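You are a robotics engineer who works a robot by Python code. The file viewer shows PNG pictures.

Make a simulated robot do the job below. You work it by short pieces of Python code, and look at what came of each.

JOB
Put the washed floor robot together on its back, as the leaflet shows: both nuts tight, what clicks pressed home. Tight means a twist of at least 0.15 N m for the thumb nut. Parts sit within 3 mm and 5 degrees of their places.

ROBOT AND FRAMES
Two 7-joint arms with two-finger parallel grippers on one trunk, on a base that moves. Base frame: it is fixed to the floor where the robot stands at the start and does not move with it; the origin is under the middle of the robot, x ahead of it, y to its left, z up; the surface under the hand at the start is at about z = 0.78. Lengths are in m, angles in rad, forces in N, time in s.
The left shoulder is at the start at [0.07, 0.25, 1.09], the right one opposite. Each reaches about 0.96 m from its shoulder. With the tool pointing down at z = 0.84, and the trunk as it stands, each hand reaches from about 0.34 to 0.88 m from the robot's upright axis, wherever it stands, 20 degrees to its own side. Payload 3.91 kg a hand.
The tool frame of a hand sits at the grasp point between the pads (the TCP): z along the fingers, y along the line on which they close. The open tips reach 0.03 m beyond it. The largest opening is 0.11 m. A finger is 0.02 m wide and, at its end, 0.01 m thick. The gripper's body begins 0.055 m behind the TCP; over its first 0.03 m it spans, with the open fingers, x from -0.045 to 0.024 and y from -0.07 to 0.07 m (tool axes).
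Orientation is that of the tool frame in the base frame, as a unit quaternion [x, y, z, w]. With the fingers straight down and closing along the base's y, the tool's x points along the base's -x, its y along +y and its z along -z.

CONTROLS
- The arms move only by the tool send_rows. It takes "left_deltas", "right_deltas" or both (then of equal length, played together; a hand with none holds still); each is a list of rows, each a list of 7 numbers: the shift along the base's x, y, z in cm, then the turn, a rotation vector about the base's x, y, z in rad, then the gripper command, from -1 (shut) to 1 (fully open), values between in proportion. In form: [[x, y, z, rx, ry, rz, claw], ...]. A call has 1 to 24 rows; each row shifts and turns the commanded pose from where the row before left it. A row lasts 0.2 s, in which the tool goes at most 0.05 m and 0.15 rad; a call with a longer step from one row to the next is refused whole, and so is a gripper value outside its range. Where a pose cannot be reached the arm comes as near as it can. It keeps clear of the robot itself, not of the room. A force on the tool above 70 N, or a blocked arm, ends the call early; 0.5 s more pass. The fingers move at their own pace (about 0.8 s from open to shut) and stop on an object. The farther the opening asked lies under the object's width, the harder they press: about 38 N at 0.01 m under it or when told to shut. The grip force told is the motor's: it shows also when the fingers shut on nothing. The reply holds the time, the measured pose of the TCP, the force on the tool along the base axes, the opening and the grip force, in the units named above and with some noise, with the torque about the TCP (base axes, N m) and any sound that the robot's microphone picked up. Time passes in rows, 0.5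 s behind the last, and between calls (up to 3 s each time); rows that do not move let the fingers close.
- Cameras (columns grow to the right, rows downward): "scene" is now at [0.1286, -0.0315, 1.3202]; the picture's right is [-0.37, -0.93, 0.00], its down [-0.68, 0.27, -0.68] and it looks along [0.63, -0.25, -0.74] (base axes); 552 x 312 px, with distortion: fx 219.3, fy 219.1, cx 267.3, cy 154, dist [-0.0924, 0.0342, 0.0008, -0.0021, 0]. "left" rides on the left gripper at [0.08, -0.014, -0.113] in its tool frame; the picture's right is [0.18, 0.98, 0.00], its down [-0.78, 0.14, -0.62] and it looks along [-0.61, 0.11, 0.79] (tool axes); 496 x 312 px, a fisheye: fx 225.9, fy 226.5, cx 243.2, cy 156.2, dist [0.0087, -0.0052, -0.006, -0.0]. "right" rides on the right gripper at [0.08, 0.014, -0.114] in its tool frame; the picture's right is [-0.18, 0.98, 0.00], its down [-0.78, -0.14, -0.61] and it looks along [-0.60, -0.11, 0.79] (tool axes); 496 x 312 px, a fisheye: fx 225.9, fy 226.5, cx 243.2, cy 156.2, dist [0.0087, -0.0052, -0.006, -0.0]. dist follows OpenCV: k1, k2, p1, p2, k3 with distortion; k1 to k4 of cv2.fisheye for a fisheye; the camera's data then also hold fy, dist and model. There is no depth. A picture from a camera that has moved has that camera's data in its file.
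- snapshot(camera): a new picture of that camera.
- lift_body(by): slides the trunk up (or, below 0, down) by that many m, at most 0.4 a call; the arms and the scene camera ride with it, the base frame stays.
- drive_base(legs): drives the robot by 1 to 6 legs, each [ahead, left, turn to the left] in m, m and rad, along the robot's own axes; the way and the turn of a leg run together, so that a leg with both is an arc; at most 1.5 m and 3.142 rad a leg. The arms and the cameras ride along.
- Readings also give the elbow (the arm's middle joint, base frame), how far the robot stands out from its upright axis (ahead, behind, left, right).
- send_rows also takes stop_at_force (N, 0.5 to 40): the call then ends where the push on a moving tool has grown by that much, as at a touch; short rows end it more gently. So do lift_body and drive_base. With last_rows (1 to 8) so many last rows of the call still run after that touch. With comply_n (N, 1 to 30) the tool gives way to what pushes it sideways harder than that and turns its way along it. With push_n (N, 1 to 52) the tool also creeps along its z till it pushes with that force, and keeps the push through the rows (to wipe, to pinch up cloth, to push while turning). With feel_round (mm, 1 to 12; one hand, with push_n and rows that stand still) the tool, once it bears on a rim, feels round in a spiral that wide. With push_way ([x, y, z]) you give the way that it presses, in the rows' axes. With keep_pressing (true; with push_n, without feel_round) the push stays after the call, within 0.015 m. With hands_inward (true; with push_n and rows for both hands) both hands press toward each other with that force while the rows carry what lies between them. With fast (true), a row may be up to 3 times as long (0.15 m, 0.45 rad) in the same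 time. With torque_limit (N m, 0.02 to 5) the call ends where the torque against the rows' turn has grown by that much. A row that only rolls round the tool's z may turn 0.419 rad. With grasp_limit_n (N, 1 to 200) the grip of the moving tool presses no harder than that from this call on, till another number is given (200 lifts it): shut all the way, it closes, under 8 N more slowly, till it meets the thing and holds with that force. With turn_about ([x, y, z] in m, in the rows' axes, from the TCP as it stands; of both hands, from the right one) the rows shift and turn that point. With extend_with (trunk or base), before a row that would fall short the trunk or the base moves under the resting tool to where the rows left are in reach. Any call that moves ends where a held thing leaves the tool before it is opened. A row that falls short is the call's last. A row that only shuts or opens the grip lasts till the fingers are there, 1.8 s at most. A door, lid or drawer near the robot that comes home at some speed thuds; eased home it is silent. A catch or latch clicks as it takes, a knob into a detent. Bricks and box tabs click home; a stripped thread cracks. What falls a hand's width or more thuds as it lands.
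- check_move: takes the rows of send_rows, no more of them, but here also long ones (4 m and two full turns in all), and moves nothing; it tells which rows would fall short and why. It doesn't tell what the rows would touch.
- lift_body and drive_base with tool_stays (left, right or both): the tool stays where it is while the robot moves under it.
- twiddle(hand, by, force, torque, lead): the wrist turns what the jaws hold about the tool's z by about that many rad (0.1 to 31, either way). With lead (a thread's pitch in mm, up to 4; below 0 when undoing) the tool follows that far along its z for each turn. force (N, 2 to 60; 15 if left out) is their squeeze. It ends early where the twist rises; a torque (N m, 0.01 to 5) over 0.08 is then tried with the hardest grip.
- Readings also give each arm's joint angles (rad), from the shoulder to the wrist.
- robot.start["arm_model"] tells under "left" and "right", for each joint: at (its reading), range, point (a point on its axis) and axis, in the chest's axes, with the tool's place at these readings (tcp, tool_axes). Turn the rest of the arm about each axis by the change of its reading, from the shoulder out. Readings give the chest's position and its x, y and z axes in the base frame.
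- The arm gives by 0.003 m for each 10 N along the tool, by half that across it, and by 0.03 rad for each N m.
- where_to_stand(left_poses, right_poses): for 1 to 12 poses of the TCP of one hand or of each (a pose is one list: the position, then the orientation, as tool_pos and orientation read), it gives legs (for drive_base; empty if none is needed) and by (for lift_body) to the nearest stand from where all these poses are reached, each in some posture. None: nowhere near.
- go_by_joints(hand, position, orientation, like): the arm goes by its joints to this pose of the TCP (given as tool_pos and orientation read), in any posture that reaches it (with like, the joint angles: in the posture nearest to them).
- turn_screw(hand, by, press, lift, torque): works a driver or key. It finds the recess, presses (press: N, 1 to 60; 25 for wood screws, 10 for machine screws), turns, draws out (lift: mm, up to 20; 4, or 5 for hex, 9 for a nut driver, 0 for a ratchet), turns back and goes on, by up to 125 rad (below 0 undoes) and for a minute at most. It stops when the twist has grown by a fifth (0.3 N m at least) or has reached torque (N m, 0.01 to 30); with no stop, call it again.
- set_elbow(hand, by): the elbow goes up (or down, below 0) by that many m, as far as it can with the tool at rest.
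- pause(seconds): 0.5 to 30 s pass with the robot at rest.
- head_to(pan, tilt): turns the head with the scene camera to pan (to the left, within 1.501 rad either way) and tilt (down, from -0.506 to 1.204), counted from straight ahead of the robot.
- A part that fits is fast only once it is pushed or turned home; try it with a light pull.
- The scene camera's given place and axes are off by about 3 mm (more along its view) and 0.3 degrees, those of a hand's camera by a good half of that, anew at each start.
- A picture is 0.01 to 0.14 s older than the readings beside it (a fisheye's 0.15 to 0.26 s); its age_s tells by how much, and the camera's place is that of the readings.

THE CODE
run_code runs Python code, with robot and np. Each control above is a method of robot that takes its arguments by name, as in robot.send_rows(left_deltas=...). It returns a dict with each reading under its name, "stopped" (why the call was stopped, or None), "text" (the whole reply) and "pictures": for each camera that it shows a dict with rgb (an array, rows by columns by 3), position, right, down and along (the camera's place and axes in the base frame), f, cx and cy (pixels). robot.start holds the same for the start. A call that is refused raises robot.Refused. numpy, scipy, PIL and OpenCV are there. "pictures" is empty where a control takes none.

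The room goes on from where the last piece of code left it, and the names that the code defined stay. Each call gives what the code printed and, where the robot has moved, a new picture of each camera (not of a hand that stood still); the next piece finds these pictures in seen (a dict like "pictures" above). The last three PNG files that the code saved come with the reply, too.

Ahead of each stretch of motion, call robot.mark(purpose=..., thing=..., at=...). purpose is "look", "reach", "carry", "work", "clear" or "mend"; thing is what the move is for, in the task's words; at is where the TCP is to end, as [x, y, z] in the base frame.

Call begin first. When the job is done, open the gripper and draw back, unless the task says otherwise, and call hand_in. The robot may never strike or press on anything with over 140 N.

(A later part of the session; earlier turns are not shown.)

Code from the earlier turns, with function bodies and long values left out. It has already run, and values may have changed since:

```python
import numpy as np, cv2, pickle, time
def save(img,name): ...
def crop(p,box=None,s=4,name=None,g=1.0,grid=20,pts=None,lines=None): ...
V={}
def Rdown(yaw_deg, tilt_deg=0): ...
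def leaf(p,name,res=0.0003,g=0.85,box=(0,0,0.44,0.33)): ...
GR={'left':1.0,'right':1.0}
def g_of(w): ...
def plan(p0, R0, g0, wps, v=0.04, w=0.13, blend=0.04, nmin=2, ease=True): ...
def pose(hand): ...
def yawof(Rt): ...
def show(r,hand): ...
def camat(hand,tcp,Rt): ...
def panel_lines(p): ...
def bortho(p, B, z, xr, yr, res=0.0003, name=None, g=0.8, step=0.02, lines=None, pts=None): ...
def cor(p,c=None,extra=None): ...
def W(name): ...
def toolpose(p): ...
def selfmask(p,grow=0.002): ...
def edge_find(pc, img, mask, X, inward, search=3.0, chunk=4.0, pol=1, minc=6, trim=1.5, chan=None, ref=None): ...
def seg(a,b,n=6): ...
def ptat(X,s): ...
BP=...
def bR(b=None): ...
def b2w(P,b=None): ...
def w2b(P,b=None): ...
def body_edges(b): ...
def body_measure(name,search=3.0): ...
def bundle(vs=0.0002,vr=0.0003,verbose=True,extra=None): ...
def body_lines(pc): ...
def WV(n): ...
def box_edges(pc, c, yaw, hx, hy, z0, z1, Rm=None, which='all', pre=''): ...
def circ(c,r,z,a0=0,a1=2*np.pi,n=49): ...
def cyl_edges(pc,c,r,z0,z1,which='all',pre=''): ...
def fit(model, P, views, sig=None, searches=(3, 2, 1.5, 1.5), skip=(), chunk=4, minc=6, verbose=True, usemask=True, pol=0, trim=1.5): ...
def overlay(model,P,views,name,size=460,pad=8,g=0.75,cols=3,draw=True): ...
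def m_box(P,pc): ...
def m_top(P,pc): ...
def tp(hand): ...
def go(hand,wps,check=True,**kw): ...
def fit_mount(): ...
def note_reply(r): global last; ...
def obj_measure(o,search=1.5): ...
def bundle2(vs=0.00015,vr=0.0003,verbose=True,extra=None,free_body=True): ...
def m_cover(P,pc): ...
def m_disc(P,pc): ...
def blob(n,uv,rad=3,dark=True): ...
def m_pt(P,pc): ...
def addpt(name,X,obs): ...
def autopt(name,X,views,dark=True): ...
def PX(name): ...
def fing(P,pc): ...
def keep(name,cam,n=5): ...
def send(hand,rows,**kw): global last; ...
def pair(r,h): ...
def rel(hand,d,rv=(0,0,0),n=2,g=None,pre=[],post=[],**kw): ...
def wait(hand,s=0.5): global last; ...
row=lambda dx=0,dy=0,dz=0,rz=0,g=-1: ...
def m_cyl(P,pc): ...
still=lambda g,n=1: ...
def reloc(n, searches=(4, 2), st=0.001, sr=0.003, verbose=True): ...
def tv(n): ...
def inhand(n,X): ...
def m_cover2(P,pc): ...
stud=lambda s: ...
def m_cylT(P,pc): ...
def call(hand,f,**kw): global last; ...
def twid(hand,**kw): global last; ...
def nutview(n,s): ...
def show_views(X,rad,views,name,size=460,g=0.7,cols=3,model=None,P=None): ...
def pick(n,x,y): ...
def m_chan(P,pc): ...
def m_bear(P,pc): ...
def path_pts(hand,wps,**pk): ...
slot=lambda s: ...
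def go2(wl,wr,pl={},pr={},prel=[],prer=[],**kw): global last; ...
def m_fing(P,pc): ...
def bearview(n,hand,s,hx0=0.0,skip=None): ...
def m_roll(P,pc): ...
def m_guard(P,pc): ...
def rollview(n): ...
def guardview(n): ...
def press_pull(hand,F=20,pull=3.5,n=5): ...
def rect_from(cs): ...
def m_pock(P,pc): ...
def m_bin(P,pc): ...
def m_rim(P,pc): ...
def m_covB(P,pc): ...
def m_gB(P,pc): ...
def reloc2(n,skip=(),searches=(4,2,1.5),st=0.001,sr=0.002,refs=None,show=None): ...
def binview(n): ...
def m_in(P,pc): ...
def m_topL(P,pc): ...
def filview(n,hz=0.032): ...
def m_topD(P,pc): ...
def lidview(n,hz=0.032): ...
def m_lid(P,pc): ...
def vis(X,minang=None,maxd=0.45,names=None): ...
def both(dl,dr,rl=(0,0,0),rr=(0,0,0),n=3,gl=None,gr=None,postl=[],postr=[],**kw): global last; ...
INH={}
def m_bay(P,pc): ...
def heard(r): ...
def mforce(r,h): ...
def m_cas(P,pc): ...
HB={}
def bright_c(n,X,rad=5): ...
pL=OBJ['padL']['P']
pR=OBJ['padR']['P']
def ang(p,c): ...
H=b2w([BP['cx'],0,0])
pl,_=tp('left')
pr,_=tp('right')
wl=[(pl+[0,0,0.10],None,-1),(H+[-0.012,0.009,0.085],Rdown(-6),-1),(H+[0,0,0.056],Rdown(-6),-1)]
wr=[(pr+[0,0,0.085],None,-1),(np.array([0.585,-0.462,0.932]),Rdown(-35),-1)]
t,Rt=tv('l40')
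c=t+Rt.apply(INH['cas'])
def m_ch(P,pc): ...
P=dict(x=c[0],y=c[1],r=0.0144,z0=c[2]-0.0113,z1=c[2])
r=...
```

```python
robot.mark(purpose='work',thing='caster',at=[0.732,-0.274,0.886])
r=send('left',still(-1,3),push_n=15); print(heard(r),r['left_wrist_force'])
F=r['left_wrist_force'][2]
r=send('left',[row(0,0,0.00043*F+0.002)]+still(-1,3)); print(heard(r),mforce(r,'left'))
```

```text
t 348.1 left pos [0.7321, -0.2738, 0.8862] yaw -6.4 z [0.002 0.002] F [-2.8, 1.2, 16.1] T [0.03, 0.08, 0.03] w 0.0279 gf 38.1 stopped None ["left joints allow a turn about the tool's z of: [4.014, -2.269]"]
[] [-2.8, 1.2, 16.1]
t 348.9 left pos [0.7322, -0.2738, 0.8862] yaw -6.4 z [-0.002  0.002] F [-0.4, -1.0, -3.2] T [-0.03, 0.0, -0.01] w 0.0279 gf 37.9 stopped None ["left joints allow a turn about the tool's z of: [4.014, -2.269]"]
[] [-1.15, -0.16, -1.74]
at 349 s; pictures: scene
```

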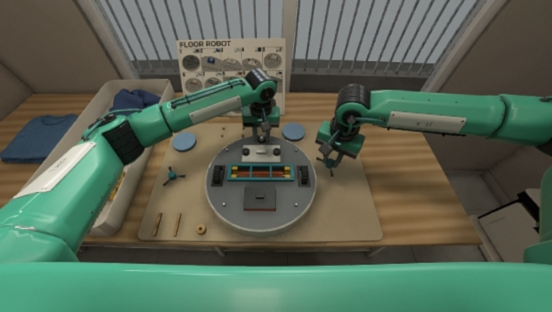

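```python
STB={'bL':[0.0976,0.1136],'bR':[0.0976,-0.1136],'mL':[-0.0961,0.09975],'mR':[-0.0961,-0.09975]}
robot.mark(purpose='clear',thing='caster',at=[0.732,-0.274,0.93])
r=send('left',[row(0,0,-0.0006),row(0,0,0,g=g_of(0.038))])
pl,_=tp('left'); pr,_=tp('right')
wl=[(pl+[0,0,0.045],None,g_of(0.038)),(np.array([0.656,0.02,0.915]),Rdown(-6),g_of(0.036)),(np.array([HB['left']['x'],HB['left']['y'],0.855]),Rdown(-6),g_of(0.036))]
Rt=Rdown(-65); tg=b2w(STB['bR']+[0.0135+0.0215])-Rt.apply(INH['bR']); print(tg)
wr=[(tg+[-0.008,-0.007,0.018],Rdown(-63),-1),(tg,Rt,-1)]
print(np.round(path_pts('left',wl,blend=0.02),3)); print(np.round(path_pts('right',wr,blend=0.015,v=0.025),3))
robot.mark(purpose='carry',thing='right side brush (the left hand reaches for the left side brush)',at=[float(v) for v in tg])
go2(wl,wr,pl=dict(blend=0.02),pr=dict(blend=0.015,v=0.025),prer=still(-1,4))
wait('left'); keep('l41','left'); keep('r29','right'); keep('s20','scene')
```

```text
t 349.6 left pos [0.7323, -0.2734, 0.8866] yaw -6.4 z [-0.002  0.002] F [-0.4, 0.6, -0.3] T [0.0, 0.0, 0.01] w 0.038 gf 0.1 stopped None ["left joints allow a turn about the tool's z of: [4.014, -2.269]"]
[ 0.6746 -0.3809  0.9106]
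[[ 0.732 -0.273  0.905]
 [ 0.728 -0.257  0.932]
 [ 0.718 -0.22   0.93 ]
 [ 0.709 -0.183  0.927]
 [ 0.699 -0.146  0.925]
 [ 0.69  -0.109  0.923]
 [ 0.68  -0.072  0.921]
 [ 0.67  -0.035  0.918]
 [ 0.661  0.002  0.916]
 [ 0.654  0.026  0.892]
 [ 0.652  0.033  0.866]
 [ 0.651  0.036  0.855]]
[[ 0.593 -0.455  0.932]
 [ 0.61  -0.439  0.931]
 [ 0.629 -0.422  0.93 ]
 [ 0.647 -0.406  0.929]
 [ 0.662 -0.392  0.928]
 [ 0.672 -0.383  0.917]
 [ 0.675 -0.381  0.911]]
t 353.2 left pos [0.6513, 0.0374, 0.8548] yaw -5.8 z [ 0.006 -0.002] F [-0.3, 0.3, -0.4] T [0.0, -0.02, -0.01] w 0.0368 gf 0.1 stopped None ["left joints allow a turn about the tool's z of: [3.84, -2.094]", "right joints allow a turn about the tool's z of: [3.84, -2.094]"]
   rows 12 err mm [-1.1  0.4 -1. ]
t 353.2 right pos [0.6725, -0.3816, 0.9094] yaw -65.1 z [-0.002  0.001] F [-0.4, -0.4, 0.6] T [0.02, 0.03, -0.03] w 0.0218 gf 38.0 stopped None ["left joints allow a turn about the tool's z of: [3.84, -2.094]", "right joints allow a turn about the tool's z of: [3.84, -2.094]"]
   rows 12 err mm [-1.2  2.2 -1.4]
t 353.7 left pos [0.6513, 0.0375, 0.8547] yaw -5.8 z [ 0.006 -0.002] F [0.6, -0.2, 0.2] T [-0.03, 0.0, 0.0] w 0.0368 gf 0.1 stopped None []
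at 354 s; pictures: scene, right, left
```

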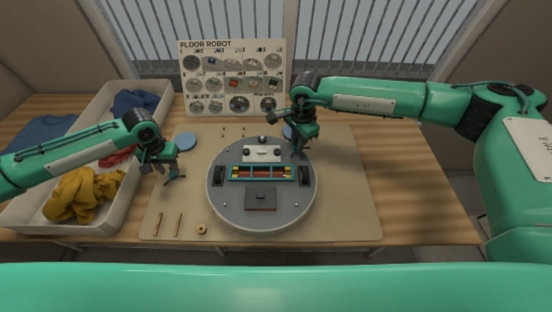

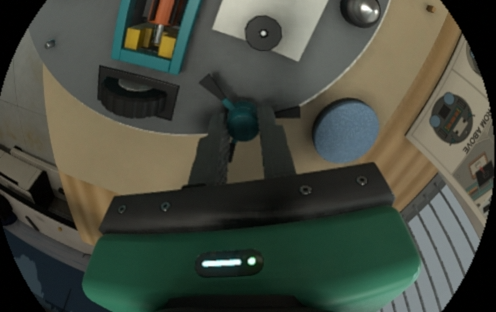

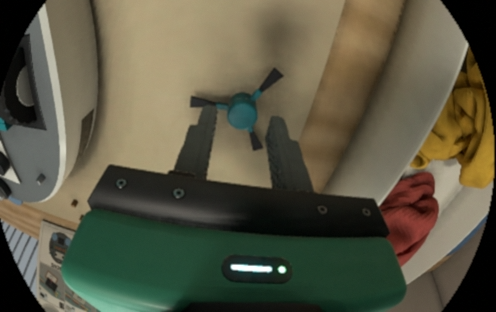

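```python
reloc2('r29',skip=['bay','roll','bin','cas'])
t,Rt=tv('r29'); c=t+Rt.apply(INH['bR']); bt=t+Rt.apply(INH['bR']+[0,0,0.0215]); print(np.round(w2b(c)*1e3,1),np.round(w2b(bt)*1e3,1),np.round(Rt.apply([0,0,1]),4))
P=dict(x=c[0],y=c[1],r=0.0113,z0=c[2]-0.0215,z1=c[2])
P2=fit(m_cyl,dict(P),['r29'],sig=dict(x=0.001,y=0.001),searches=(2,1.5,1.5),usemask=False); print(np.round(w2b([P2['x'],P2['y'],P2['z1']])*1e3,1))
def m_st(P,pc):
    d=m_cyl(P,pc); X=b2w(STB[P['k']]+[0])
    for k,v in m_cyl(dict(x=X[0],y=X[1],r=0.0035,z0=X[2],z1=X[2]+0.01),pc).items(): d['st'+k]=v
    return d
show_views(c-[0,0,0.01],0.022,['r29'],'a.png',size=700,g=0.5,cols=1,model=m_st,P=dict(P,k='bR'))
BL2=fit(m_cyl,dict(HB['left'],r=0.0113),['l41'],sig=dict(x=0.003,y=0.003,r=0.0003,z1=0.0005,z0=0.0005),searches=(4,2,1.5,1.5))
print(np.round(inhand('l41',[BL2['x'],BL2['y'],BL2['z1']])*1e3,1),tv('l41')[0])
overlay(m_cyl,BL2,['l41'],'b.png',size=500,g=0.5)
```

```text
r29 152 mad 0.11 shift [-1.71 -1.93  0.15] turn [-0.15 -1.25  3.61] {'cov': (25, 0.14), 'gat': (23, 0.24), 'got': (19, 0.19), 'rim': (52, 0.06), 'whR': (33, 0.12)}
[  95.1 -113.5   33.9] [  95.1 -113.5   12.4] [-0.0013  0.0011 -1.    ]
{'x': '672.1±0.1', 'y': '-381.3±0.1'}
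[  95.2 -114.    33.9]
{'x': '650.9±0.2', 'y': '36.6±0.1', 'r': '11.4±0.1', 'z1': '814.2±0.4', 'z0': '792.3±0.4'}
[-0.6 -0.1 39.6] [0.6501 0.0368 0.8539]
at 354 s; pictures: a.png, b.png
```

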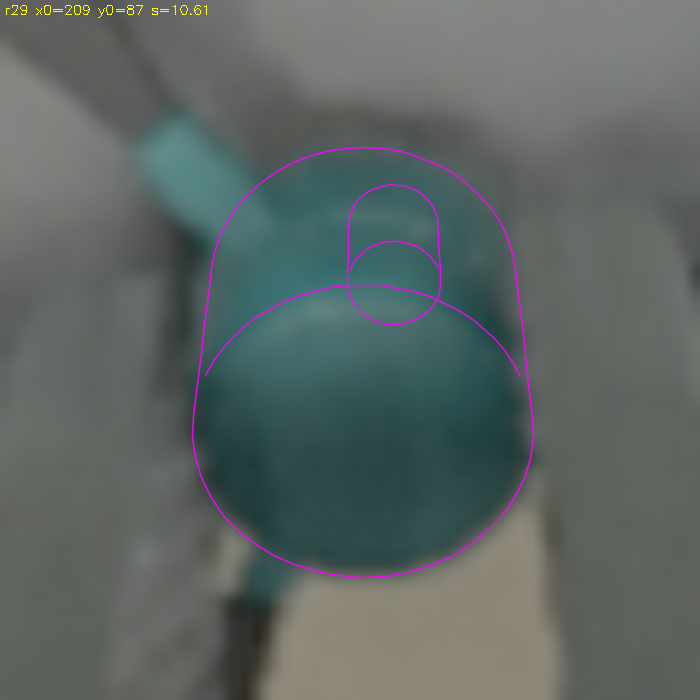

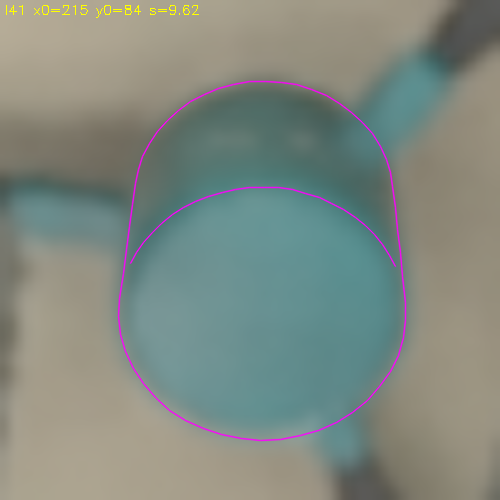

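```python
robot.mark(purpose='carry',thing='right side brush',at=[0.6746,-0.381,0.897])
r=send('right',[row(0.0024,-0.0002,-0.0005),row(0,0,-0.002),row(0,0,-0.003),row(0,0,-0.003),row(0,0,-0.003),row(0,0,-0.003)],stop_at_force=4)
print(heard(r))
```

```text
t 355.7 right pos [0.676, -0.3804, 0.8964] yaw -65.1 z [-0.008  0.003] F [-2.6, 2.2, 0.8] T [0.0, 0.06, 0.03] w 0.0218 gf 37.7 stopped stopped in row 6 (right hand): the force on the tool changed by as much as was asked; the commanded pose now lies on the row's line, as far along as the tool got ["right joints allow a turn about the tool's z of: [4.014, -2.094]", 'heard: snap', "stopped in row 6 (right hand): the force on the tool changed by as much as was asked; the commanded pose now lies on the row's line, as far along as the tool got"]
['heard: snap']
at 356 s; pictures: scene, right
```

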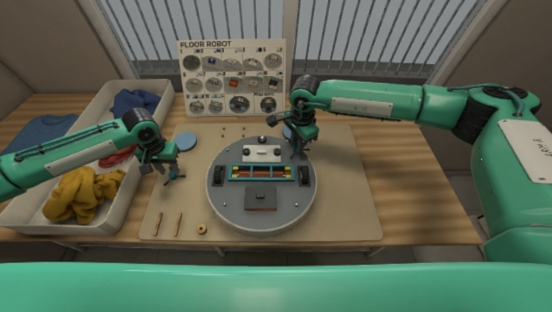

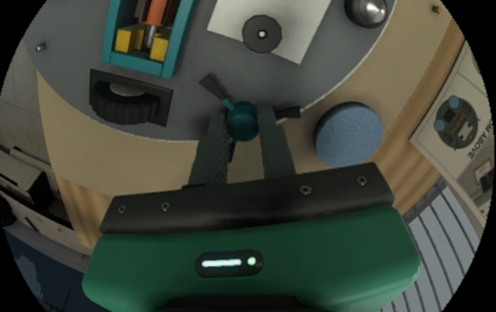

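```python
robot.mark(purpose='work',thing='right side brush',at=[0.676,-0.380,0.896])
r=send('right',still(-1,3),push_n=15); print(heard(r),r['right_wrist_force'])
F=r['right_wrist_force'][2]
r=send('right',[row(0,0,0.00043*F+0.002)]+still(-1,3)); print(heard(r),mforce(r,'right'))
```

```text
t 356.5 right pos [0.676, -0.3803, 0.8963] yaw -65.1 z [-0.006  0.002] F [-4.4, -0.8, 17.0] T [-0.03, 0.16, 0.0] w 0.0218 gf 37.8 stopped None ["right joints allow a turn about the tool's z of: [4.014, -2.094]"]
[] [-4.4, -0.8, 17.0]
t 357.3 right pos [0.676, -0.3804, 0.8964] yaw -65.1 z [-0.005  0.003] F [-2.9, 2.4, -4.3] T [0.09, 0.03, -0.01] w 0.0218 gf 38.4 stopped None ["right joints allow a turn about the tool's z of: [4.014, -2.094]"]
[] [-2.74, 2.91, -3.46]
at 357 s; pictures: scene
```

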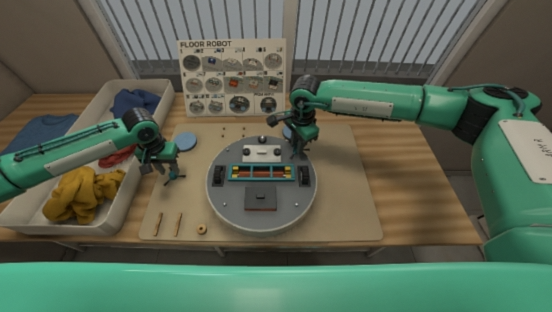

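```python
robot.mark(purpose='reach',thing='left side brush (the right hand lets go of its brush)',at=[0.651,0.0366,0.835])
g=g_of(0.032)
Lr=[[0.02,0,-0.75,0,0,0,g],[0.02,0,-0.75,0,0,0,g],[0.02,0,-0.38,0,0,0,g]]+still(-1,2)
Rr=[[-0.04,0.04,-0.1,0,0,0,-1]]+still(g,4)
r=robot.send_rows(left_deltas=Lr,right_deltas=Rr); last=r; GR['left']=-1; GR['right']=g
for h in ('left','right'): show(r,h); pair(r,h)
wait('left'); keep('l42','left'); keep('r30','right')
BL3=fit(m_cyl,dict(BL2),['l42'],sig=dict(x=0.002,y=0.002,z1=0.0005,z0=0.0005),searches=(3,2,1.5,1.5),usemask=False)
INH['bL']=inhand('l42',[BL3['x'],BL3['y'],BL3['z1']]); print(np.round(INH['bL']*1e3,1),tv('l42')[0],tv('l42')[1].apply([0,0,1]))
overlay(m_cyl,BL3,['l42'],'b.png',size=500,g=0.5)
```

```text
t 358.9 left pos [0.6514, 0.0369, 0.8347] yaw -5.8 z [ 0.004 -0.004] F [0.3, -0.3, 0.3] T [-0.02, 0.0, 0.01] w 0.0219 gf 38.2 stopped None ["left joints allow a turn about the tool's z of: [3.84, -2.443]", "right joints allow a turn about the tool's z of: [4.014, -2.094]"]
t 358.9 right pos [0.6762, -0.3808, 0.8968] yaw -65.1 z [-0.006 -0.001] F [0.2, -0.3, -0.4] T [0.0, -0.01, 0.01] w 0.0321 gf 0.0 stopped None ["left joints allow a turn about the tool's z of: [3.84, -2.443]", "right joints allow a turn about the tool's z of: [4.014, -2.094]"]
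t 359.4 left pos [0.6514, 0.0369, 0.8347] yaw -5.8 z [ 0.004 -0.004] F [0.4, -1.3, 0.5] T [-0.01, -0.01, 0.02] w 0.0219 gf 38.3 stopped None []
{'x': '652.1±0.2', 'y': '35.5±0.1', 'z1': '814.0±0.3', 'z0': '792.6±0.4'}
[ 0.  -0.2 21.3] [0.652  0.0357 0.8353] [ 0.0032 -0.0031 -1.    ]
at 359 s; pictures: scene, right, left, b.png
```

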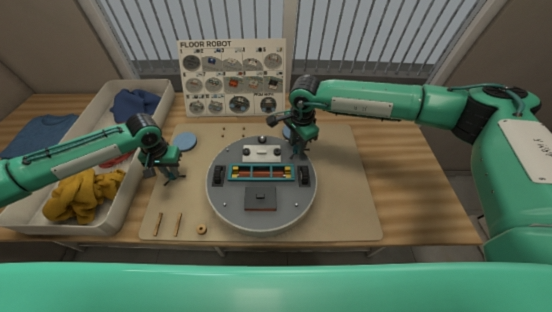

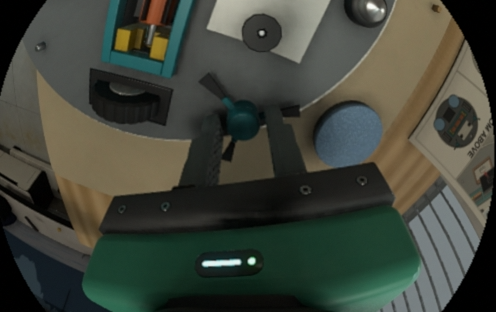

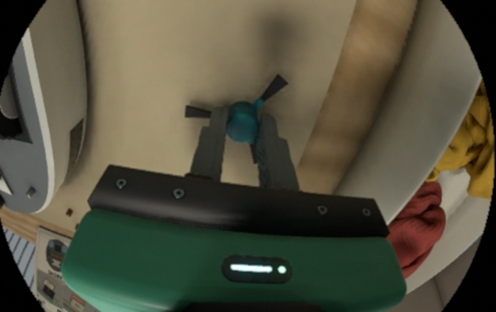

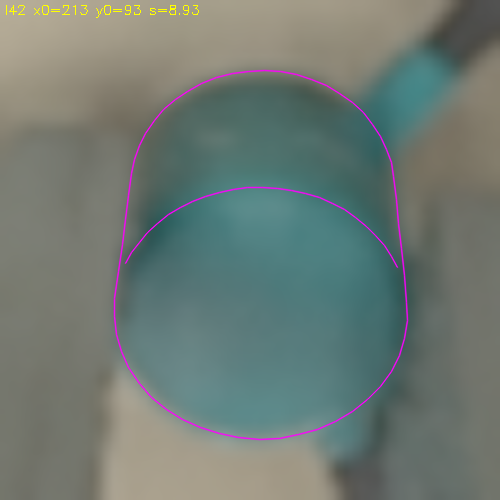

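```python
pl,_=tp('left'); pr,_=tp('right')
Rt=Rdown(-6); tg=b2w(STB['bL']+[0.0135+0.0215])-Rt.apply(INH['bL']); print(tg)
wl=[(pl+[0,0,0.05],None,-1),(np.array([0.662,-0.005,0.93]),Rt,-1),(tg+[-0.003,0.012,0.018],Rt,-1),(tg,Rt,-1)]
wr=[(pr+[0,0,0.03],None,g_of(0.036)),(np.array([0.803,-0.402,0.912]),Rdown(-94),g_of(0.106)),(np.array([pR['x'],pR['y'],0.846]),Rdown(-96),g_of(0.106))]
print(np.round(path_pts('left',wl,blend=0.02,v=0.032),3)); print(np.round(path_pts('right',wr,blend=0.02,v=0.028),3))
robot.mark(purpose='carry',thing='left side brush (the right hand reaches for the right mop pad)',at=[float(v) for v in tg])
go2(wl,wr,pl=dict(blend=0.02,v=0.032),pr=dict(blend=0.02,v=0.028))
wait('left'); keep('l43','left'); keep('r31','right'); keep('s21','scene')
```

```text
[ 0.6984 -0.1551  0.9108]
[[ 0.652  0.036  0.85 ]
 [ 0.652  0.034  0.88 ]
 [ 0.657  0.017  0.906]
 [ 0.662 -0.007  0.926]
 [ 0.67  -0.037  0.93 ]
 [ 0.677 -0.069  0.929]
 [ 0.685 -0.1    0.929]
 [ 0.692 -0.131  0.928]
 [ 0.697 -0.15   0.919]
 [ 0.698 -0.155  0.911]]
[[ 0.675 -0.381  0.909]
 [ 0.687 -0.383  0.925]
 [ 0.71  -0.387  0.923]
 [ 0.736 -0.391  0.92 ]
 [ 0.762 -0.395  0.917]
 [ 0.787 -0.399  0.914]
 [ 0.804 -0.402  0.898]
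 [ 0.807 -0.403  0.872]
 [ 0.809 -0.403  0.854]
 [ 0.81  -0.403  0.846]]
t 361.9 left pos [0.698, -0.1546, 0.909] yaw -5.8 z [ 0.004 -0.004] F [-0.3, 0.2, -0.4] T [0.0, -0.04, 0.01] w 0.0219 gf 38.1 stopped None ["left joints allow a turn about the tool's z of: [4.014, -2.094]", "right joints allow a turn about the tool's z of: [3.84, -2.094]"]
   rows 10 err mm [-0.8 -1.2 -1.3]
t 361.9 right pos [0.8101, -0.4038, 0.8463] yaw -96.3 z [0.001 0.001] F [0.3, -0.2, 0.7] T [0.0, 0.02, -0.01] w 0.1061 gf 0.0 stopped None ["left joints allow a turn about the tool's z of: [4.014, -2.094]", "right joints allow a turn about the tool's z of: [3.84, -2.094]"]
   rows 10 err mm [ 1.3 -0.3 -0.6]
t 362.4 left pos [0.6981, -0.1548, 0.9089] yaw -6.0 z [ 0.002 -0.004] F [0.2, 0.7, -0.1] T [0.01, -0.02, 0.0] w 0.0219 gf 37.7 stopped None []
at 362 s; pictures: scene, right, left
```

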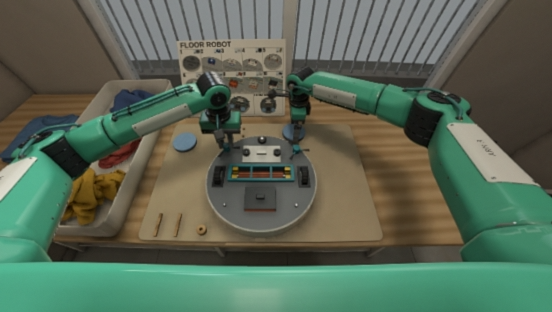

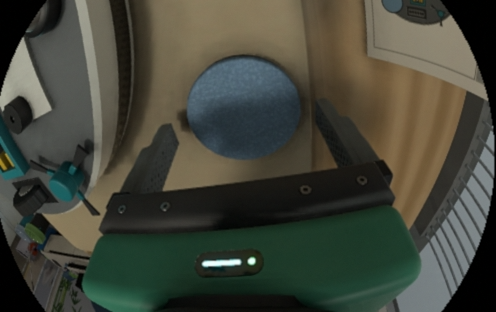

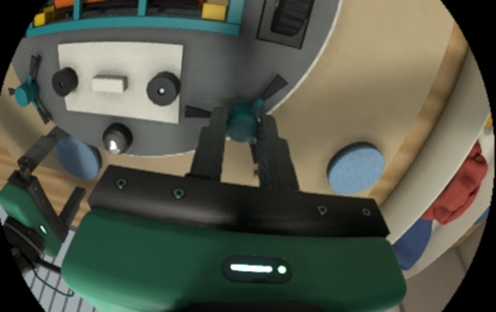

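```python
reloc2('l43',skip=['bay','roll','bin','cas'])
t,Rt=tv('l43'); c=t+Rt.apply(INH['bL']); bt=t+Rt.apply(INH['bL']+[0,0,0.0215]); print(np.round(w2b(c)*1e3,1),np.round(w2b(bt)*1e3,1),np.round(Rt.apply([0,0,1]),4))
P=dict(x=c[0],y=c[1],r=0.0113,z0=c[2]-0.0215,z1=c[2])
P2=fit(m_cyl,dict(P),['l43'],sig=dict(x=0.001,y=0.001),searches=(2,1.5,1.5),usemask=False); print(np.round(w2b([P2['x'],P2['y'],P2['z1']])*1e3,1))
show_views(c-[0,0,0.01],0.022,['l43'],'a.png',size=600,g=0.5,cols=1,model=m_st,P=dict(P,k='bL'))
PR2=fit(m_cyl,dict(x=pR['x'],y=pR['y'],r=0.0438,z0=0.7925,z1=0.807),['r31'],sig=dict(x=0.003,y=0.003,r=0.0003,z1=0.001,z0=0.0005),searches=(4,2,1.5,1.5))
print(np.round(inhand('r31',[PR2['x'],PR2['y'],PR2['z1']])*1e3,1),tv('r31')[0])
overlay(m_cyl,PR2,['r31'],'b.png',size=800,g=0.5)
```

```text
l43 177 mad 0.08 shift [-0.97  1.27  0.6 ] turn [ 0.63 -3.93 -0.07] {'cov': (55, 0.05), 'gat': (5, 0.1), 'gbt': (13, 0.08), 'gct': (16, 0.04), 'got': (31, 0.37), 'rim': (35, 0.1), 'whL': (22, 0.06)}
[ 96.4 113.2  34.6] [ 96.6 113.2  13.1] [ 0.006  -0.0035 -1.    ]
{'x': '697.5±0.1', 'y': '-155.5±0.1'}
[ 96.7 113.2  34.6]
{'x': '812.2±0.1', 'y': '-402.2±0.2', 'r': '43.8±0.1', 'z1': '807.2±0.5', 'z0': '792.5±0.4'}
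[ 1.   0.5 38. ] [ 0.8114 -0.4032  0.8452]
at 362 s; pictures: a.png, b.png
```

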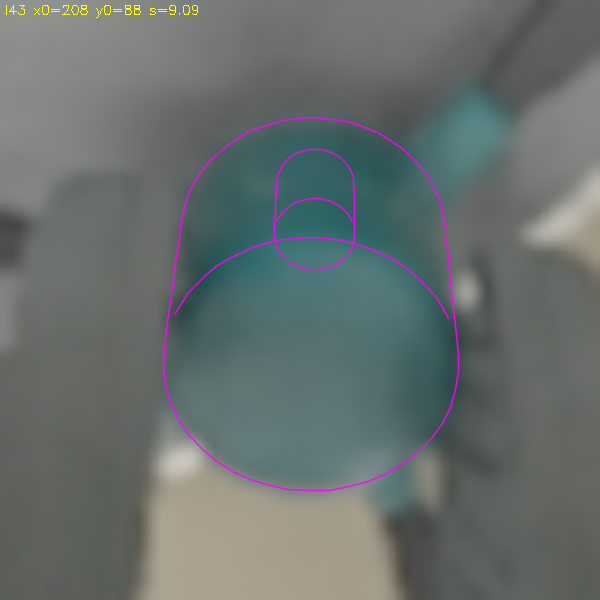

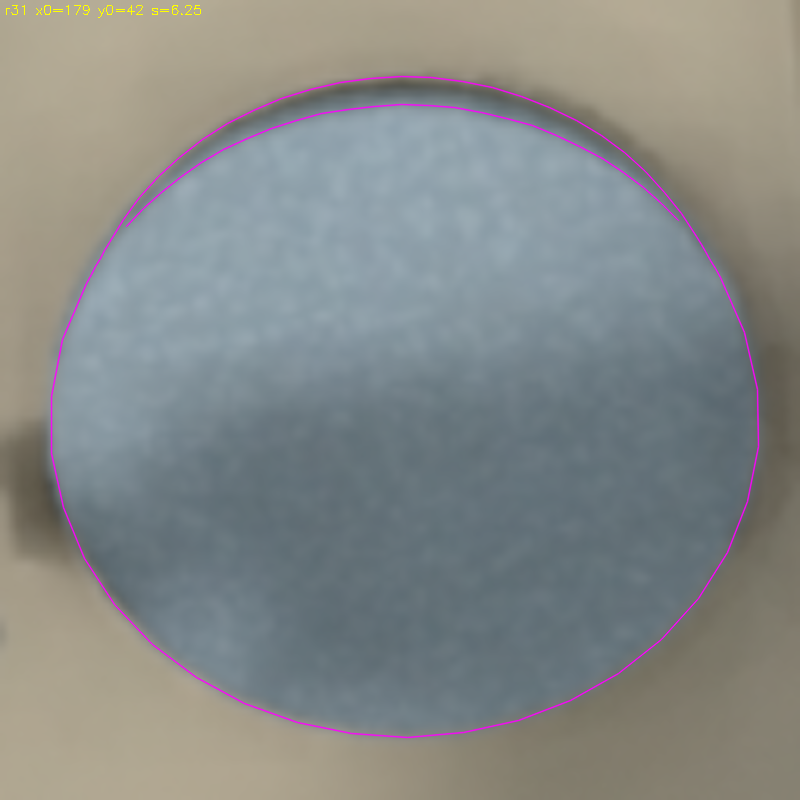

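```python
robot.mark(purpose='carry',thing='left side brush',at=[0.6985,-0.155,0.897])
r=send('left',[row(0.0009,0.0003,-0.002),row(0,0,-0.003),row(0,0,-0.003),row(0,0,-0.003),row(0,0,-0.002),row(0,0,-0.002)],stop_at_force=4)
print(heard(r)); z=r['left_tool_pos'][2]
if z<0.8995:
    robot.mark(purpose='work',thing='left side brush',at=[0.6985,-0.155,0.896])
    r=send('left',still(-1,3),push_n=15); print(heard(r),r['left_wrist_force'])
    F=r['left_wrist_force'][2]
    r=send('left',[row(0,0,0.00043*F+0.002)]+still(-1,3)); print(heard(r),mforce(r,'left'))
```

```text
t 364.3 left pos [0.6986, -0.155, 0.8979] yaw -6.0 z [ 0.002 -0.004] F [-1.4, -1.7, -0.8] T [-0.28, 0.04, -0.01] w 0.0219 gf 38.1 stopped stopped in row 6 (left hand): the force on the tool changed by as much as was asked; the commanded pose now lies on the row's line, as far along as the tool got ["left joints allow a turn about the tool's z of: [4.014, -2.094]", 'heard: snap', "stopped in row 6 (left hand): the force on the tool changed by as much as was asked; the commanded pose now lies on the row's line, as far along as the tool got"]
['heard: snap']
t 365.1 left pos [0.6985, -0.155, 0.8978] yaw -6.0 z [ 0.004 -0.004] F [-2.9, -0.5, 16.9] T [-0.14, 0.12, 0.01] w 0.0219 gf 37.7 stopped None ["left joints allow a turn about the tool's z of: [4.014, -2.094]"]
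[] [-2.9, -0.5, 16.9]
t 365.9 left pos [0.6985, -0.155, 0.8979] yaw -6.0 z [ 0.002 -0.004] F [-1.5, -2.8, -3.5] T [-0.21, -0.02, 0.01] w 0.0219 gf 38.0 stopped None ["left joints allow a turn about the tool's z of: [4.014, -2.094]"]
[] [-1.54, -2.79, -2.36]
at 366 s; pictures: scene, left
```

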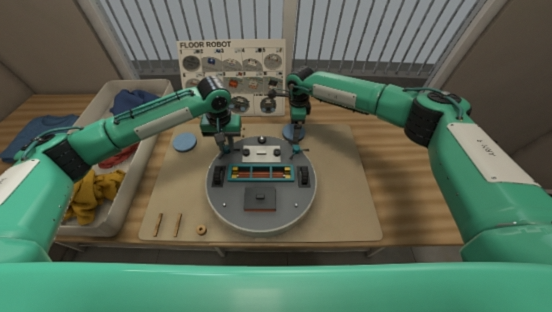

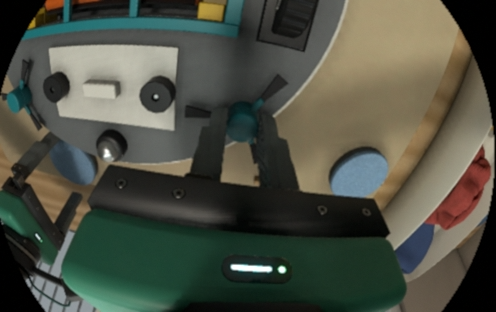

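```python
wait('right'); keep('r32','right'); keep('l44','left')
PR2=fit(m_cyl,dict(PR2),['r32'],sig=dict(x=0.003,y=0.003,z1=0.0007,z0=0.0005),searches=(4,2,1.5,1.5))
ih=inhand('r32',[PR2['x'],PR2['y'],PR2['z1']]); t,Rt=tv('r32'); d=np.array([PR2['x'],PR2['y'],PR2['z1']])-t; d[2]+=0.0178; print(np.round(ih*1e3,1),np.round(d*1e3,1))
reloc2('l44',skip=['bay','roll','bin','cas']); t,Rt=tv('l44'); print('left brush top',np.round(w2b(t+Rt.apply(INH['bL']))*1e3,1))
assert abs(d[2]+0.0203)<0.002
robot.mark(purpose='reach',thing='right mop pad (the left hand lets go of its brush)',at=[0.812,-0.402,0.825])
g=g_of(0.032); gw=g_of(0.10)
Rr=[[*map(float,d*100*a),0,0,0,gw] for a in (0.4,0.4,0.2)]+still(-1,2)
Lr=[[-0.02,-0.04,-0.07,0,0,0,-1]]+still(g,4)
r=robot.send_rows(left_deltas=Lr,right_deltas=Rr); last=r; GR['left']=g; GR['right']=-1
for h in ('left','right'): show(r,h); pair(r,h)
wait('right'); keep('l45','left'); keep('r33','right')
```

```text
t 366.4 right pos [0.8104, -0.4046, 0.8453] yaw -96.2 z [0.001 0.001] F [1.0, -0.6, 0.3] T [0.01, 0.01, 0.04] w 0.1061 gf 0.0 stopped None []
{'x': '812.4±0.1', 'y': '-402.2±0.1', 'z1': '807.1±0.1', 'z0': '792.6±0.4'}
[ 1.3  0.5 38.2] [  0.8   1.4 -20.4]
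l44 173 mad 0.06 shift [-0.73  0.22 -0.25] turn [-1.42 -2.3  -1.69] {'cov': (57, 0.04), 'gat': (3, 0.01), 'gbt': (14, 0.05), 'gct': (17, 0.05), 'got': (32, 0.39), 'rim': (27, 0.09), 'whL': (23, 0.05)}
left brush top [ 97.  113.7  22.2]
t 368.2 left pos [0.6992, -0.155, 0.899] yaw -5.8 z [ 0.002 -0.   ] F [0.0, 0.1, -0.5] T [-0.03, 0.03, 0.0] w 0.0318 gf 0.1 stopped None ["left joints allow a turn about the tool's z of: [4.014, -2.094]", "right joints allow a turn about the tool's z of: [3.84, -2.094]"]
t 368.2 right pos [0.8114, -0.4032, 0.8257] yaw -96.2 z [ 0.003 -0.   ] F [-0.2, 0.1, 0.3] T [0.02, 0.05, 0.0] w 0.0863 gf 37.9 stopped None ["left joints allow a turn about the tool's z of: [4.014, -2.094]", "right joints allow a turn about the tool's z of: [3.84, -2.094]"]
t 368.7 right pos [0.8114, -0.4031, 0.8257] yaw -96.2 z [ 0.004 -0.002] F [0.8, -1.0, 0.6] T [-0.02, 0.07, 0.02] w 0.0863 gf 38.3 stopped None []
at 369 s; pictures: scene, right, left
```

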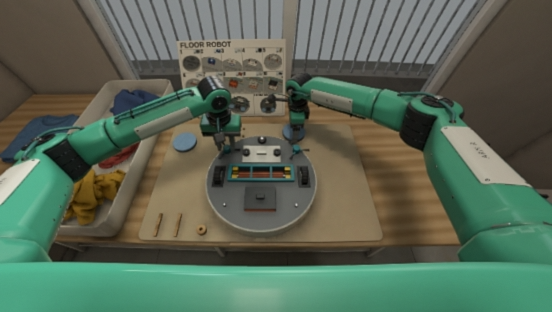

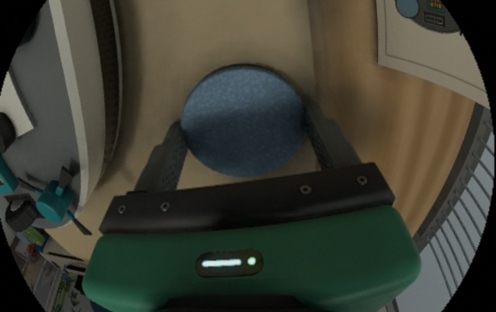

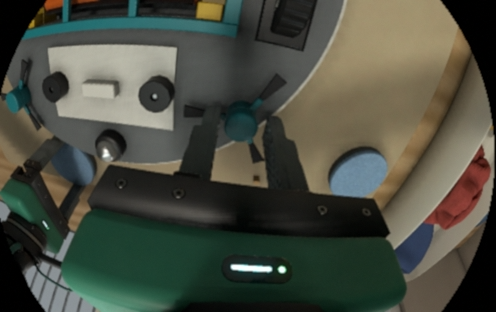

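```python
PR3=fit(m_cyl,dict(PR2),['r33'],sig=dict(x=0.002,y=0.002,z1=0.0007,z0=0.0005),searches=(3,2,1.5,1.5))
INH['mR']=inhand('r33',[PR3['x'],PR3['y'],PR3['z1']]); print(np.round(INH['mR']*1e3,1),tv('r33')[0],tv('r33')[1].apply([0,0,1]))
overlay(m_cyl,PR3,['r33'],'b.png',size=600,g=0.5)
pl,_=tp('left'); pr,_=tp('right')
Rt=Rdown(-96); tg=b2w(STB['mR']+[0.0135+0.0146])-Rt.apply(INH['mR']); print(tg)
wr=[(pr+[0,0,0.108],None,-1),(tg+[0.006,-0.001,0.028],Rt,-1),(tg,Rt,-1)]
wl=[(pl+[0,0,0.03],None,g_of(0.036)),(np.array([0.796,0.004,0.912]),Rdown(-47),g_of(0.106)),(np.array([pL['x'],pL['y'],0.846]),Rdown(-50),g_of(0.106))]
print(np.round(path_pts('left',wl,blend=0.02,v=0.028),3)); print(np.round(path_pts('right',wr,blend=0.025,v=0.036),3))
```

```text
{'x': '813.0±0.1', 'y': '-403.4±0.1', 'z1': '808.2±0.1', 'z0': '793.3±0.3'}
[-0.8  0.2 18.2] [ 0.8128 -0.4026  0.8264] [ 0.0067  0.0013 -1.    ]
[ 0.4833 -0.3463  0.901 ]
[[ 0.698 -0.155  0.909]
 [ 0.705 -0.144  0.925]
 [ 0.717 -0.124  0.924]
 [ 0.731 -0.101  0.922]
 [ 0.745 -0.078  0.92 ]
 [ 0.759 -0.055  0.918]
 [ 0.774 -0.032  0.915]
 [ 0.788 -0.01   0.913]
 [ 0.797  0.006  0.899]
 [ 0.8    0.011  0.872]
 [ 0.802  0.014  0.854]
 [ 0.803  0.015  0.846]]
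[[ 0.813 -0.403  0.842]
 [ 0.813 -0.403  0.873]
 [ 0.813 -0.403  0.907]
 [ 0.798 -0.4    0.933]
 [ 0.765 -0.394  0.934]
 [ 0.732 -0.389  0.933]
 [ 0.699 -0.383  0.933]
 [ 0.665 -0.377  0.932]
 [ 0.632 -0.372  0.931]
 [ 0.599 -0.366  0.931]
 [ 0.566 -0.36   0.93 ]
 [ 0.533 -0.355  0.93 ]
 [ 0.5   -0.349  0.927]
 [ 0.485 -0.347  0.911]
 [ 0.483 -0.346  0.901]]
at 369 s; pictures: b.png
```

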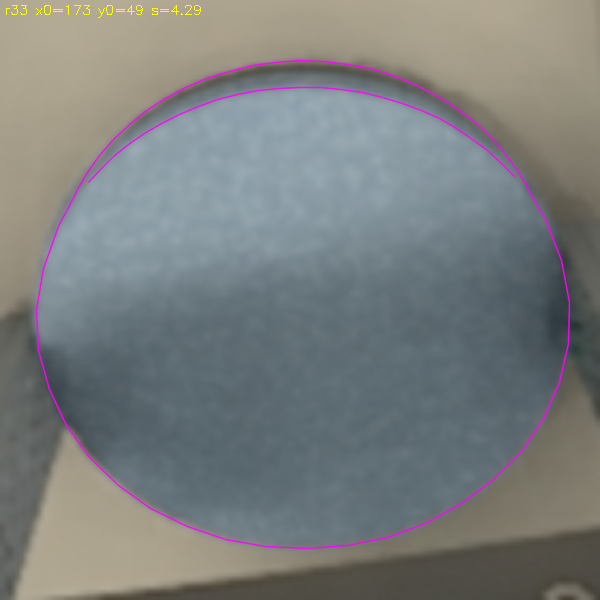

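```python
robot.mark(purpose='carry',thing='right mop pad (the left hand reaches for the left mop pad)',at=[float(v) for v in tg])
go2(wl,wr,pl=dict(blend=0.02,v=0.028),pr=dict(blend=0.025,v=0.036))
wait('right'); keep('l46','left'); keep('r34','right'); keep('s22','scene')
reloc2('r34',skip=['bay','roll','bin','cas'])
t,Rt=tv('r34'); c=t+Rt.apply(INH['mR']); bt=t+Rt.apply(INH['mR']+[0,0,0.0147]); print(np.round(w2b(c)*1e3,1),np.round(w2b(bt)*1e3,1),np.round(Rt.apply([0,0,1]),4))
P=dict(x=c[0],y=c[1],r=0.0438,z0=c[2]-0.0147,z1=c[2])
P2=fit(m_cyl,dict(P),['r34'],sig=dict(x=0.001,y=0.001,z1=0.0005),searches=(2,1.5,1.5)); print(np.round(w2b([P2['x'],P2['y'],P2['z1']])*1e3,1))
show_views(c,0.055,['r34'],'a.png',size=700,g=0.5,cols=1,model=m_st,P=dict(P,k='mR'))
```

```text
t 372.0 left pos [0.8043, 0.0162, 0.8469] yaw -50.1 z [ 0.004 -0.002] F [0.0, 0.2, -0.1] T [-0.02, -0.03, -0.03] w 0.1061 gf 0.1 stopped None ["left joints allow a turn about the tool's z of: [2.793, -4.189]", "right joints allow a turn about the tool's z of: [3.142, -3.142]"]
   rows 15 err mm [0.5 1.  1.5]
t 372.0 right pos [0.4821, -0.3476, 0.9004] yaw -96.2 z [-0.003 -0.003] F [0.9, -0.5, 0.4] T [-0.03, 0.01, -0.01] w 0.0863 gf 37.4 stopped None ["left joints allow a turn about the tool's z of: [2.793, -4.189]", "right joints allow a turn about the tool's z of: [3.142, -3.142]"]
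   rows 15 err mm [-0.2 -0.5 -0.4]
t 372.5 right pos [0.482, -0.348, 0.9006] yaw -96.0 z [-0.007  0.002] F [0.0, -0.1, 0.0] T [0.03, -0.02, 0.02] w 0.0863 gf 38.7 stopped None []
r34 145 mad 0.11 shift [-1.96  0.38 -0.18] turn [-0.93  1.18 -0.22] {'cov': (11, 0.16), 'gat': (36, 0.09), 'gbt': (8, 0.21), 'got': (40, 0.15), 'rim': (36, 0.1), 'whR': (14, 0.1)}
[ -98.1 -100.6   27.6] [ -98.2 -100.6   12.9] [-0.0031  0.     -1.    ]
{'x': '481.2±0.1', 'y': '-348.2±0.1', 'z1': '879.6±0.1'}
[ -98.1 -101.    24.9]
at 372 s; pictures: scene, right, left, a.png
```

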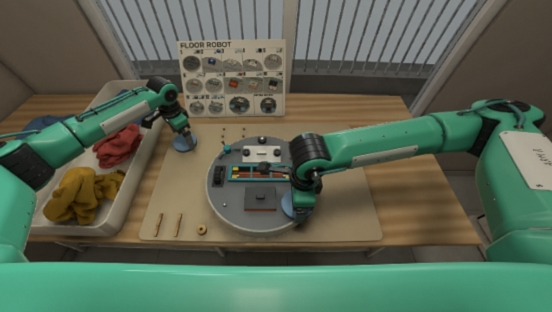

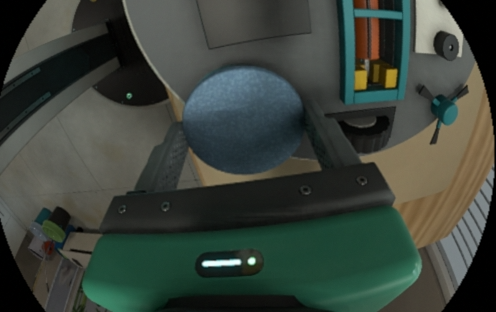

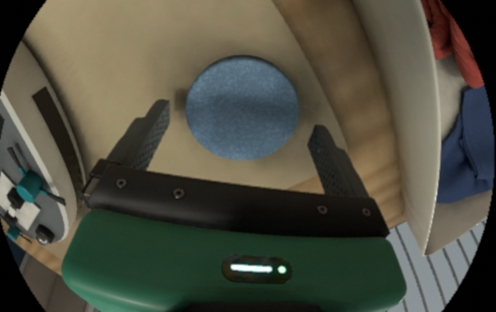

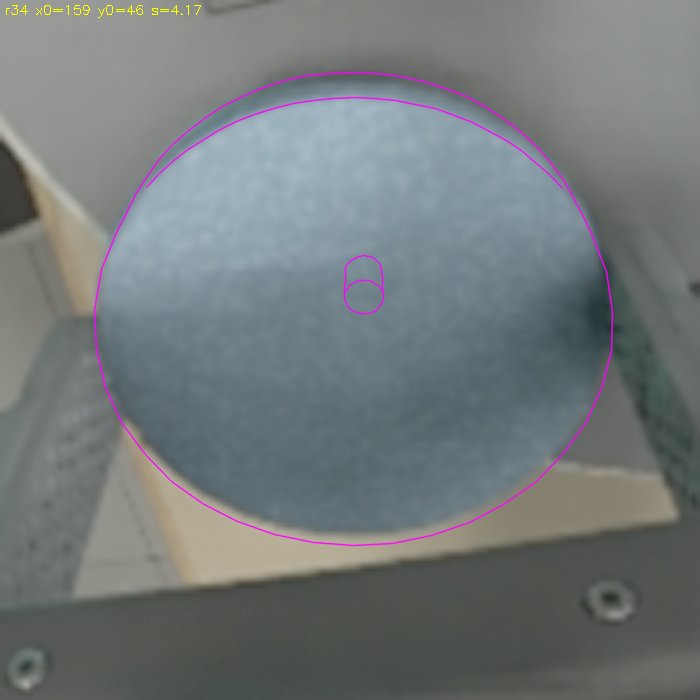

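```python
from scipy.spatial.transform import Rotation as Rot
def m_tdisc(P,pc):
    Rm=Rot.from_rotvec([P['tx'],P['ty'],0]); C=np.array([P['x'],P['y'],P['z1']])
    v=pc['position']-C; a0=np.arctan2(v[1],v[0]); d={}
    for k,an,dz in [('near',a0+np.linspace(-1.0,1.0,25),0),('far',a0+np.linspace(1.15,2*np.pi-1.15,50),0),('bot',a0+np.linspace(-0.7,0.7,15),-P['h'])]:
        u=np.c_[np.cos(an),np.sin(an),0*an]
        d[k]=(C+Rm.apply(P['r']*u+[0,0,dz]),-Rm.apply(u))
    return d
for n in ['r32','r33','r34']:
    t,Rt=tv(n); c=t+Rt.apply(INH['mR']) if n!='r32' else np.array([PR2['x'],PR2['y'],PR2['z1']])
    P=dict(x=c[0],y=c[1],z1=c[2],r=0.0438,h=0.0147,tx=0.,ty=0.)
    P2=fit(m_tdisc,P,[n],sig=dict(x=0.002,y=0.002,z1=0.002,tx=0.1,ty=0.005),searches=(4,3,2,1.5),skip=('bot',))
    print(n,np.round(inhand(n,[P2['x'],P2['y'],P2['z1']])*1e3,1),np.round(w2b([P2['x'],P2['y'],P2['z1']])*1e3,1),P2['tx'],P2['ty'])
overlay(m_tdisc,P2,['r34'],'a.png',size=800,g=0.5)
a=crop(V['r33'],(170,50,320,190),5,g=0.5,grid=10); b=crop(V['r34'],(170,50,320,190),5,g=0.5,grid=10); save(np.hstack([a,b]),'b.png')
crop(V['s22'],(265,180,335,235),12,'c.png',g=0.6,grid=0);
```

```text
{'x': '812.4±0.1', 'y': '-402.2±0.1', 'z1': '807.1±0.2', 'tx': '4.0±4.4', 'ty': '1.2±3.3'}
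r32 [ 1.3  0.5 38.2] [ 236.9 -120.1  -47.5] 0.003966255828854981 0.0012221424799624331
{'x': '813.1±0.1', 'y': '-403.3±0.1', 'z1': '808.3±0.3', 'tx': '-0.9±5.9', 'ty': '-1.6±2.8'}
r33 [-0.7  0.2 18.2] [ 237.7 -121.1  -46.3] -0.0009122964056137992 -0.0016028259509685836
{'x': '481.5±0.1', 'y': '-347.7±0.1', 'z1': '880.7±0.4', 'tx': '22.8±5.6', 'ty': '2.6±2.8'}
r34 [-0.7  0.4 19.8] [ -97.9 -100.5   26. ] 0.022841396213656887 0.0026028726127014373
at 372 s; pictures: a.png, b.png, c.png
```

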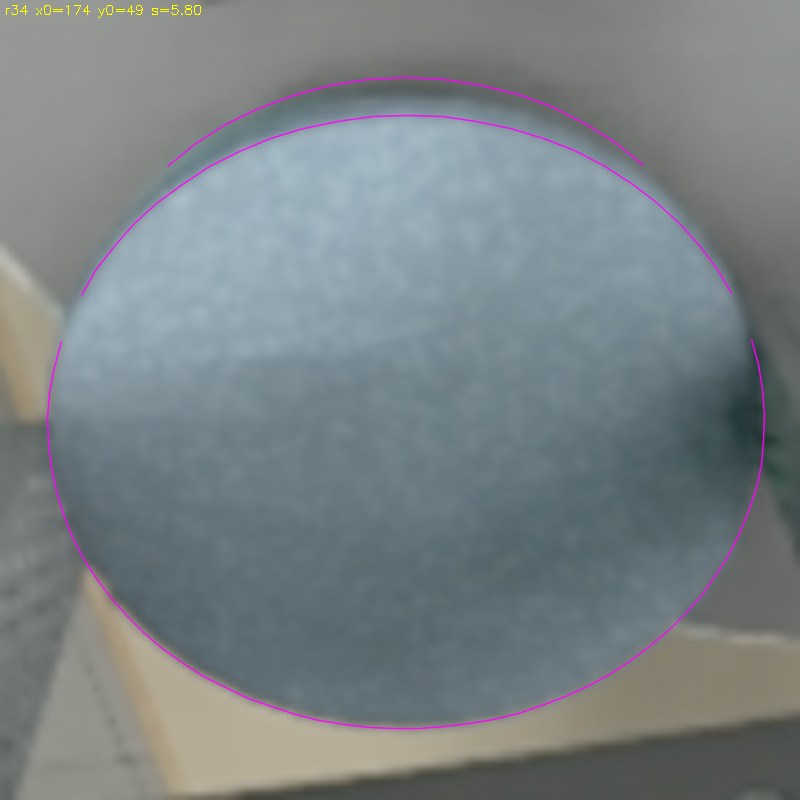

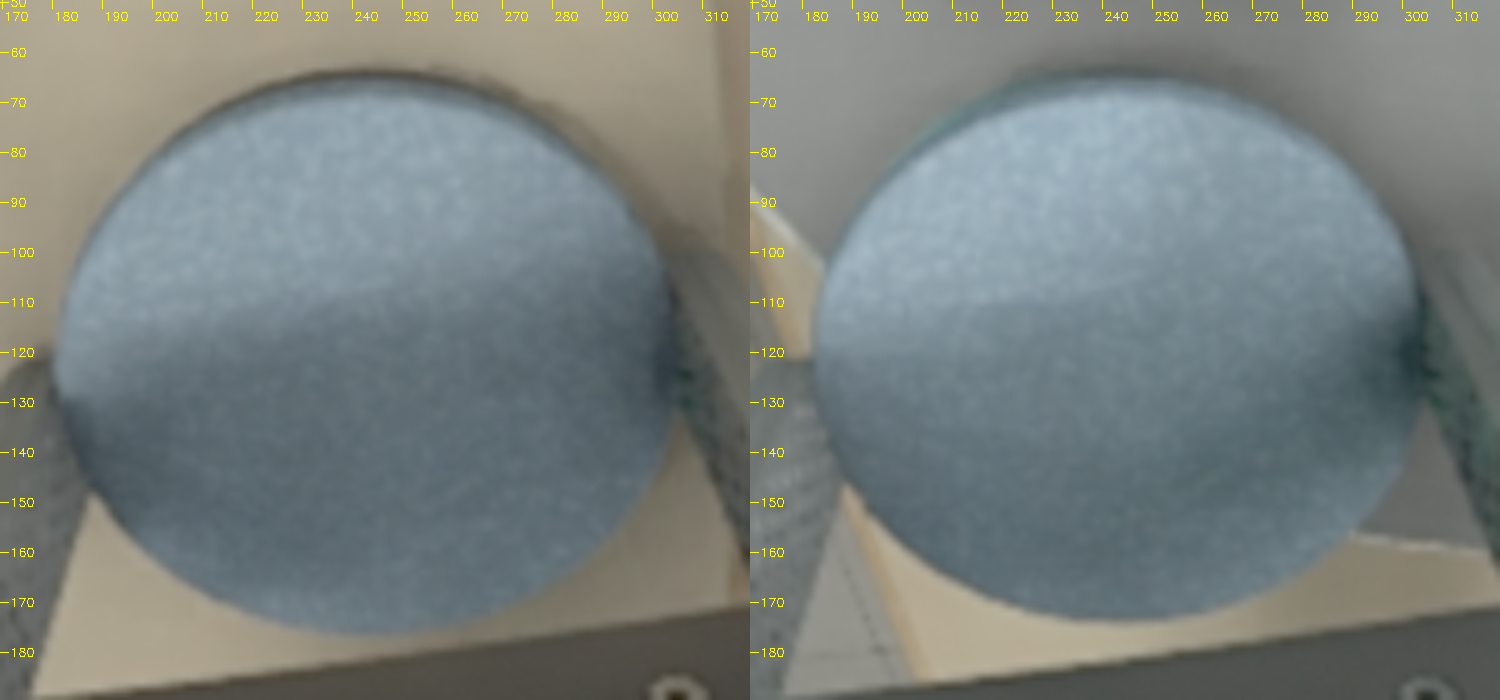

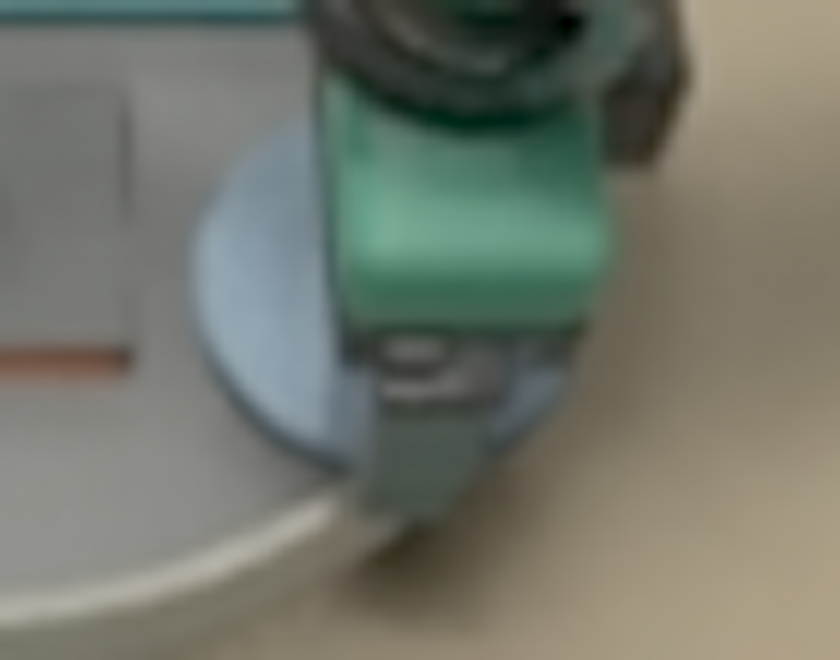

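```python
robot.mark(purpose='carry',thing='right mop pad',at=[0.4833,-0.347,0.889])
r=send('right',[row(0.0019,0.0005,0.0),row(0,0,-0.002),row(0,0,-0.003),row(0,0,-0.003),row(0,0,-0.003),row(0,0,-0.003)],stop_at_force=4)
print(heard(r))
```

```text
t 373.7 right pos [0.4838, -0.345, 0.8988] yaw -96.2 z [-0.003  0.   ] F [-0.2, -1.4, -0.3] T [-0.02, -0.01, -0.02] w 0.0863 gf 38.1 stopped stopped in row 4 (right hand): the force on the tool changed by as much as was asked; the commanded pose now lies on the row's line, as far along as the tool got ["right joints allow a turn about the tool's z of: [3.142, -3.142]", "stopped in row 4 (right hand): the force on the tool changed by as much as was asked; the commanded pose now lies on the row's line, as far along as the tool got"]
[]
at 374 s; pictures: scene
```

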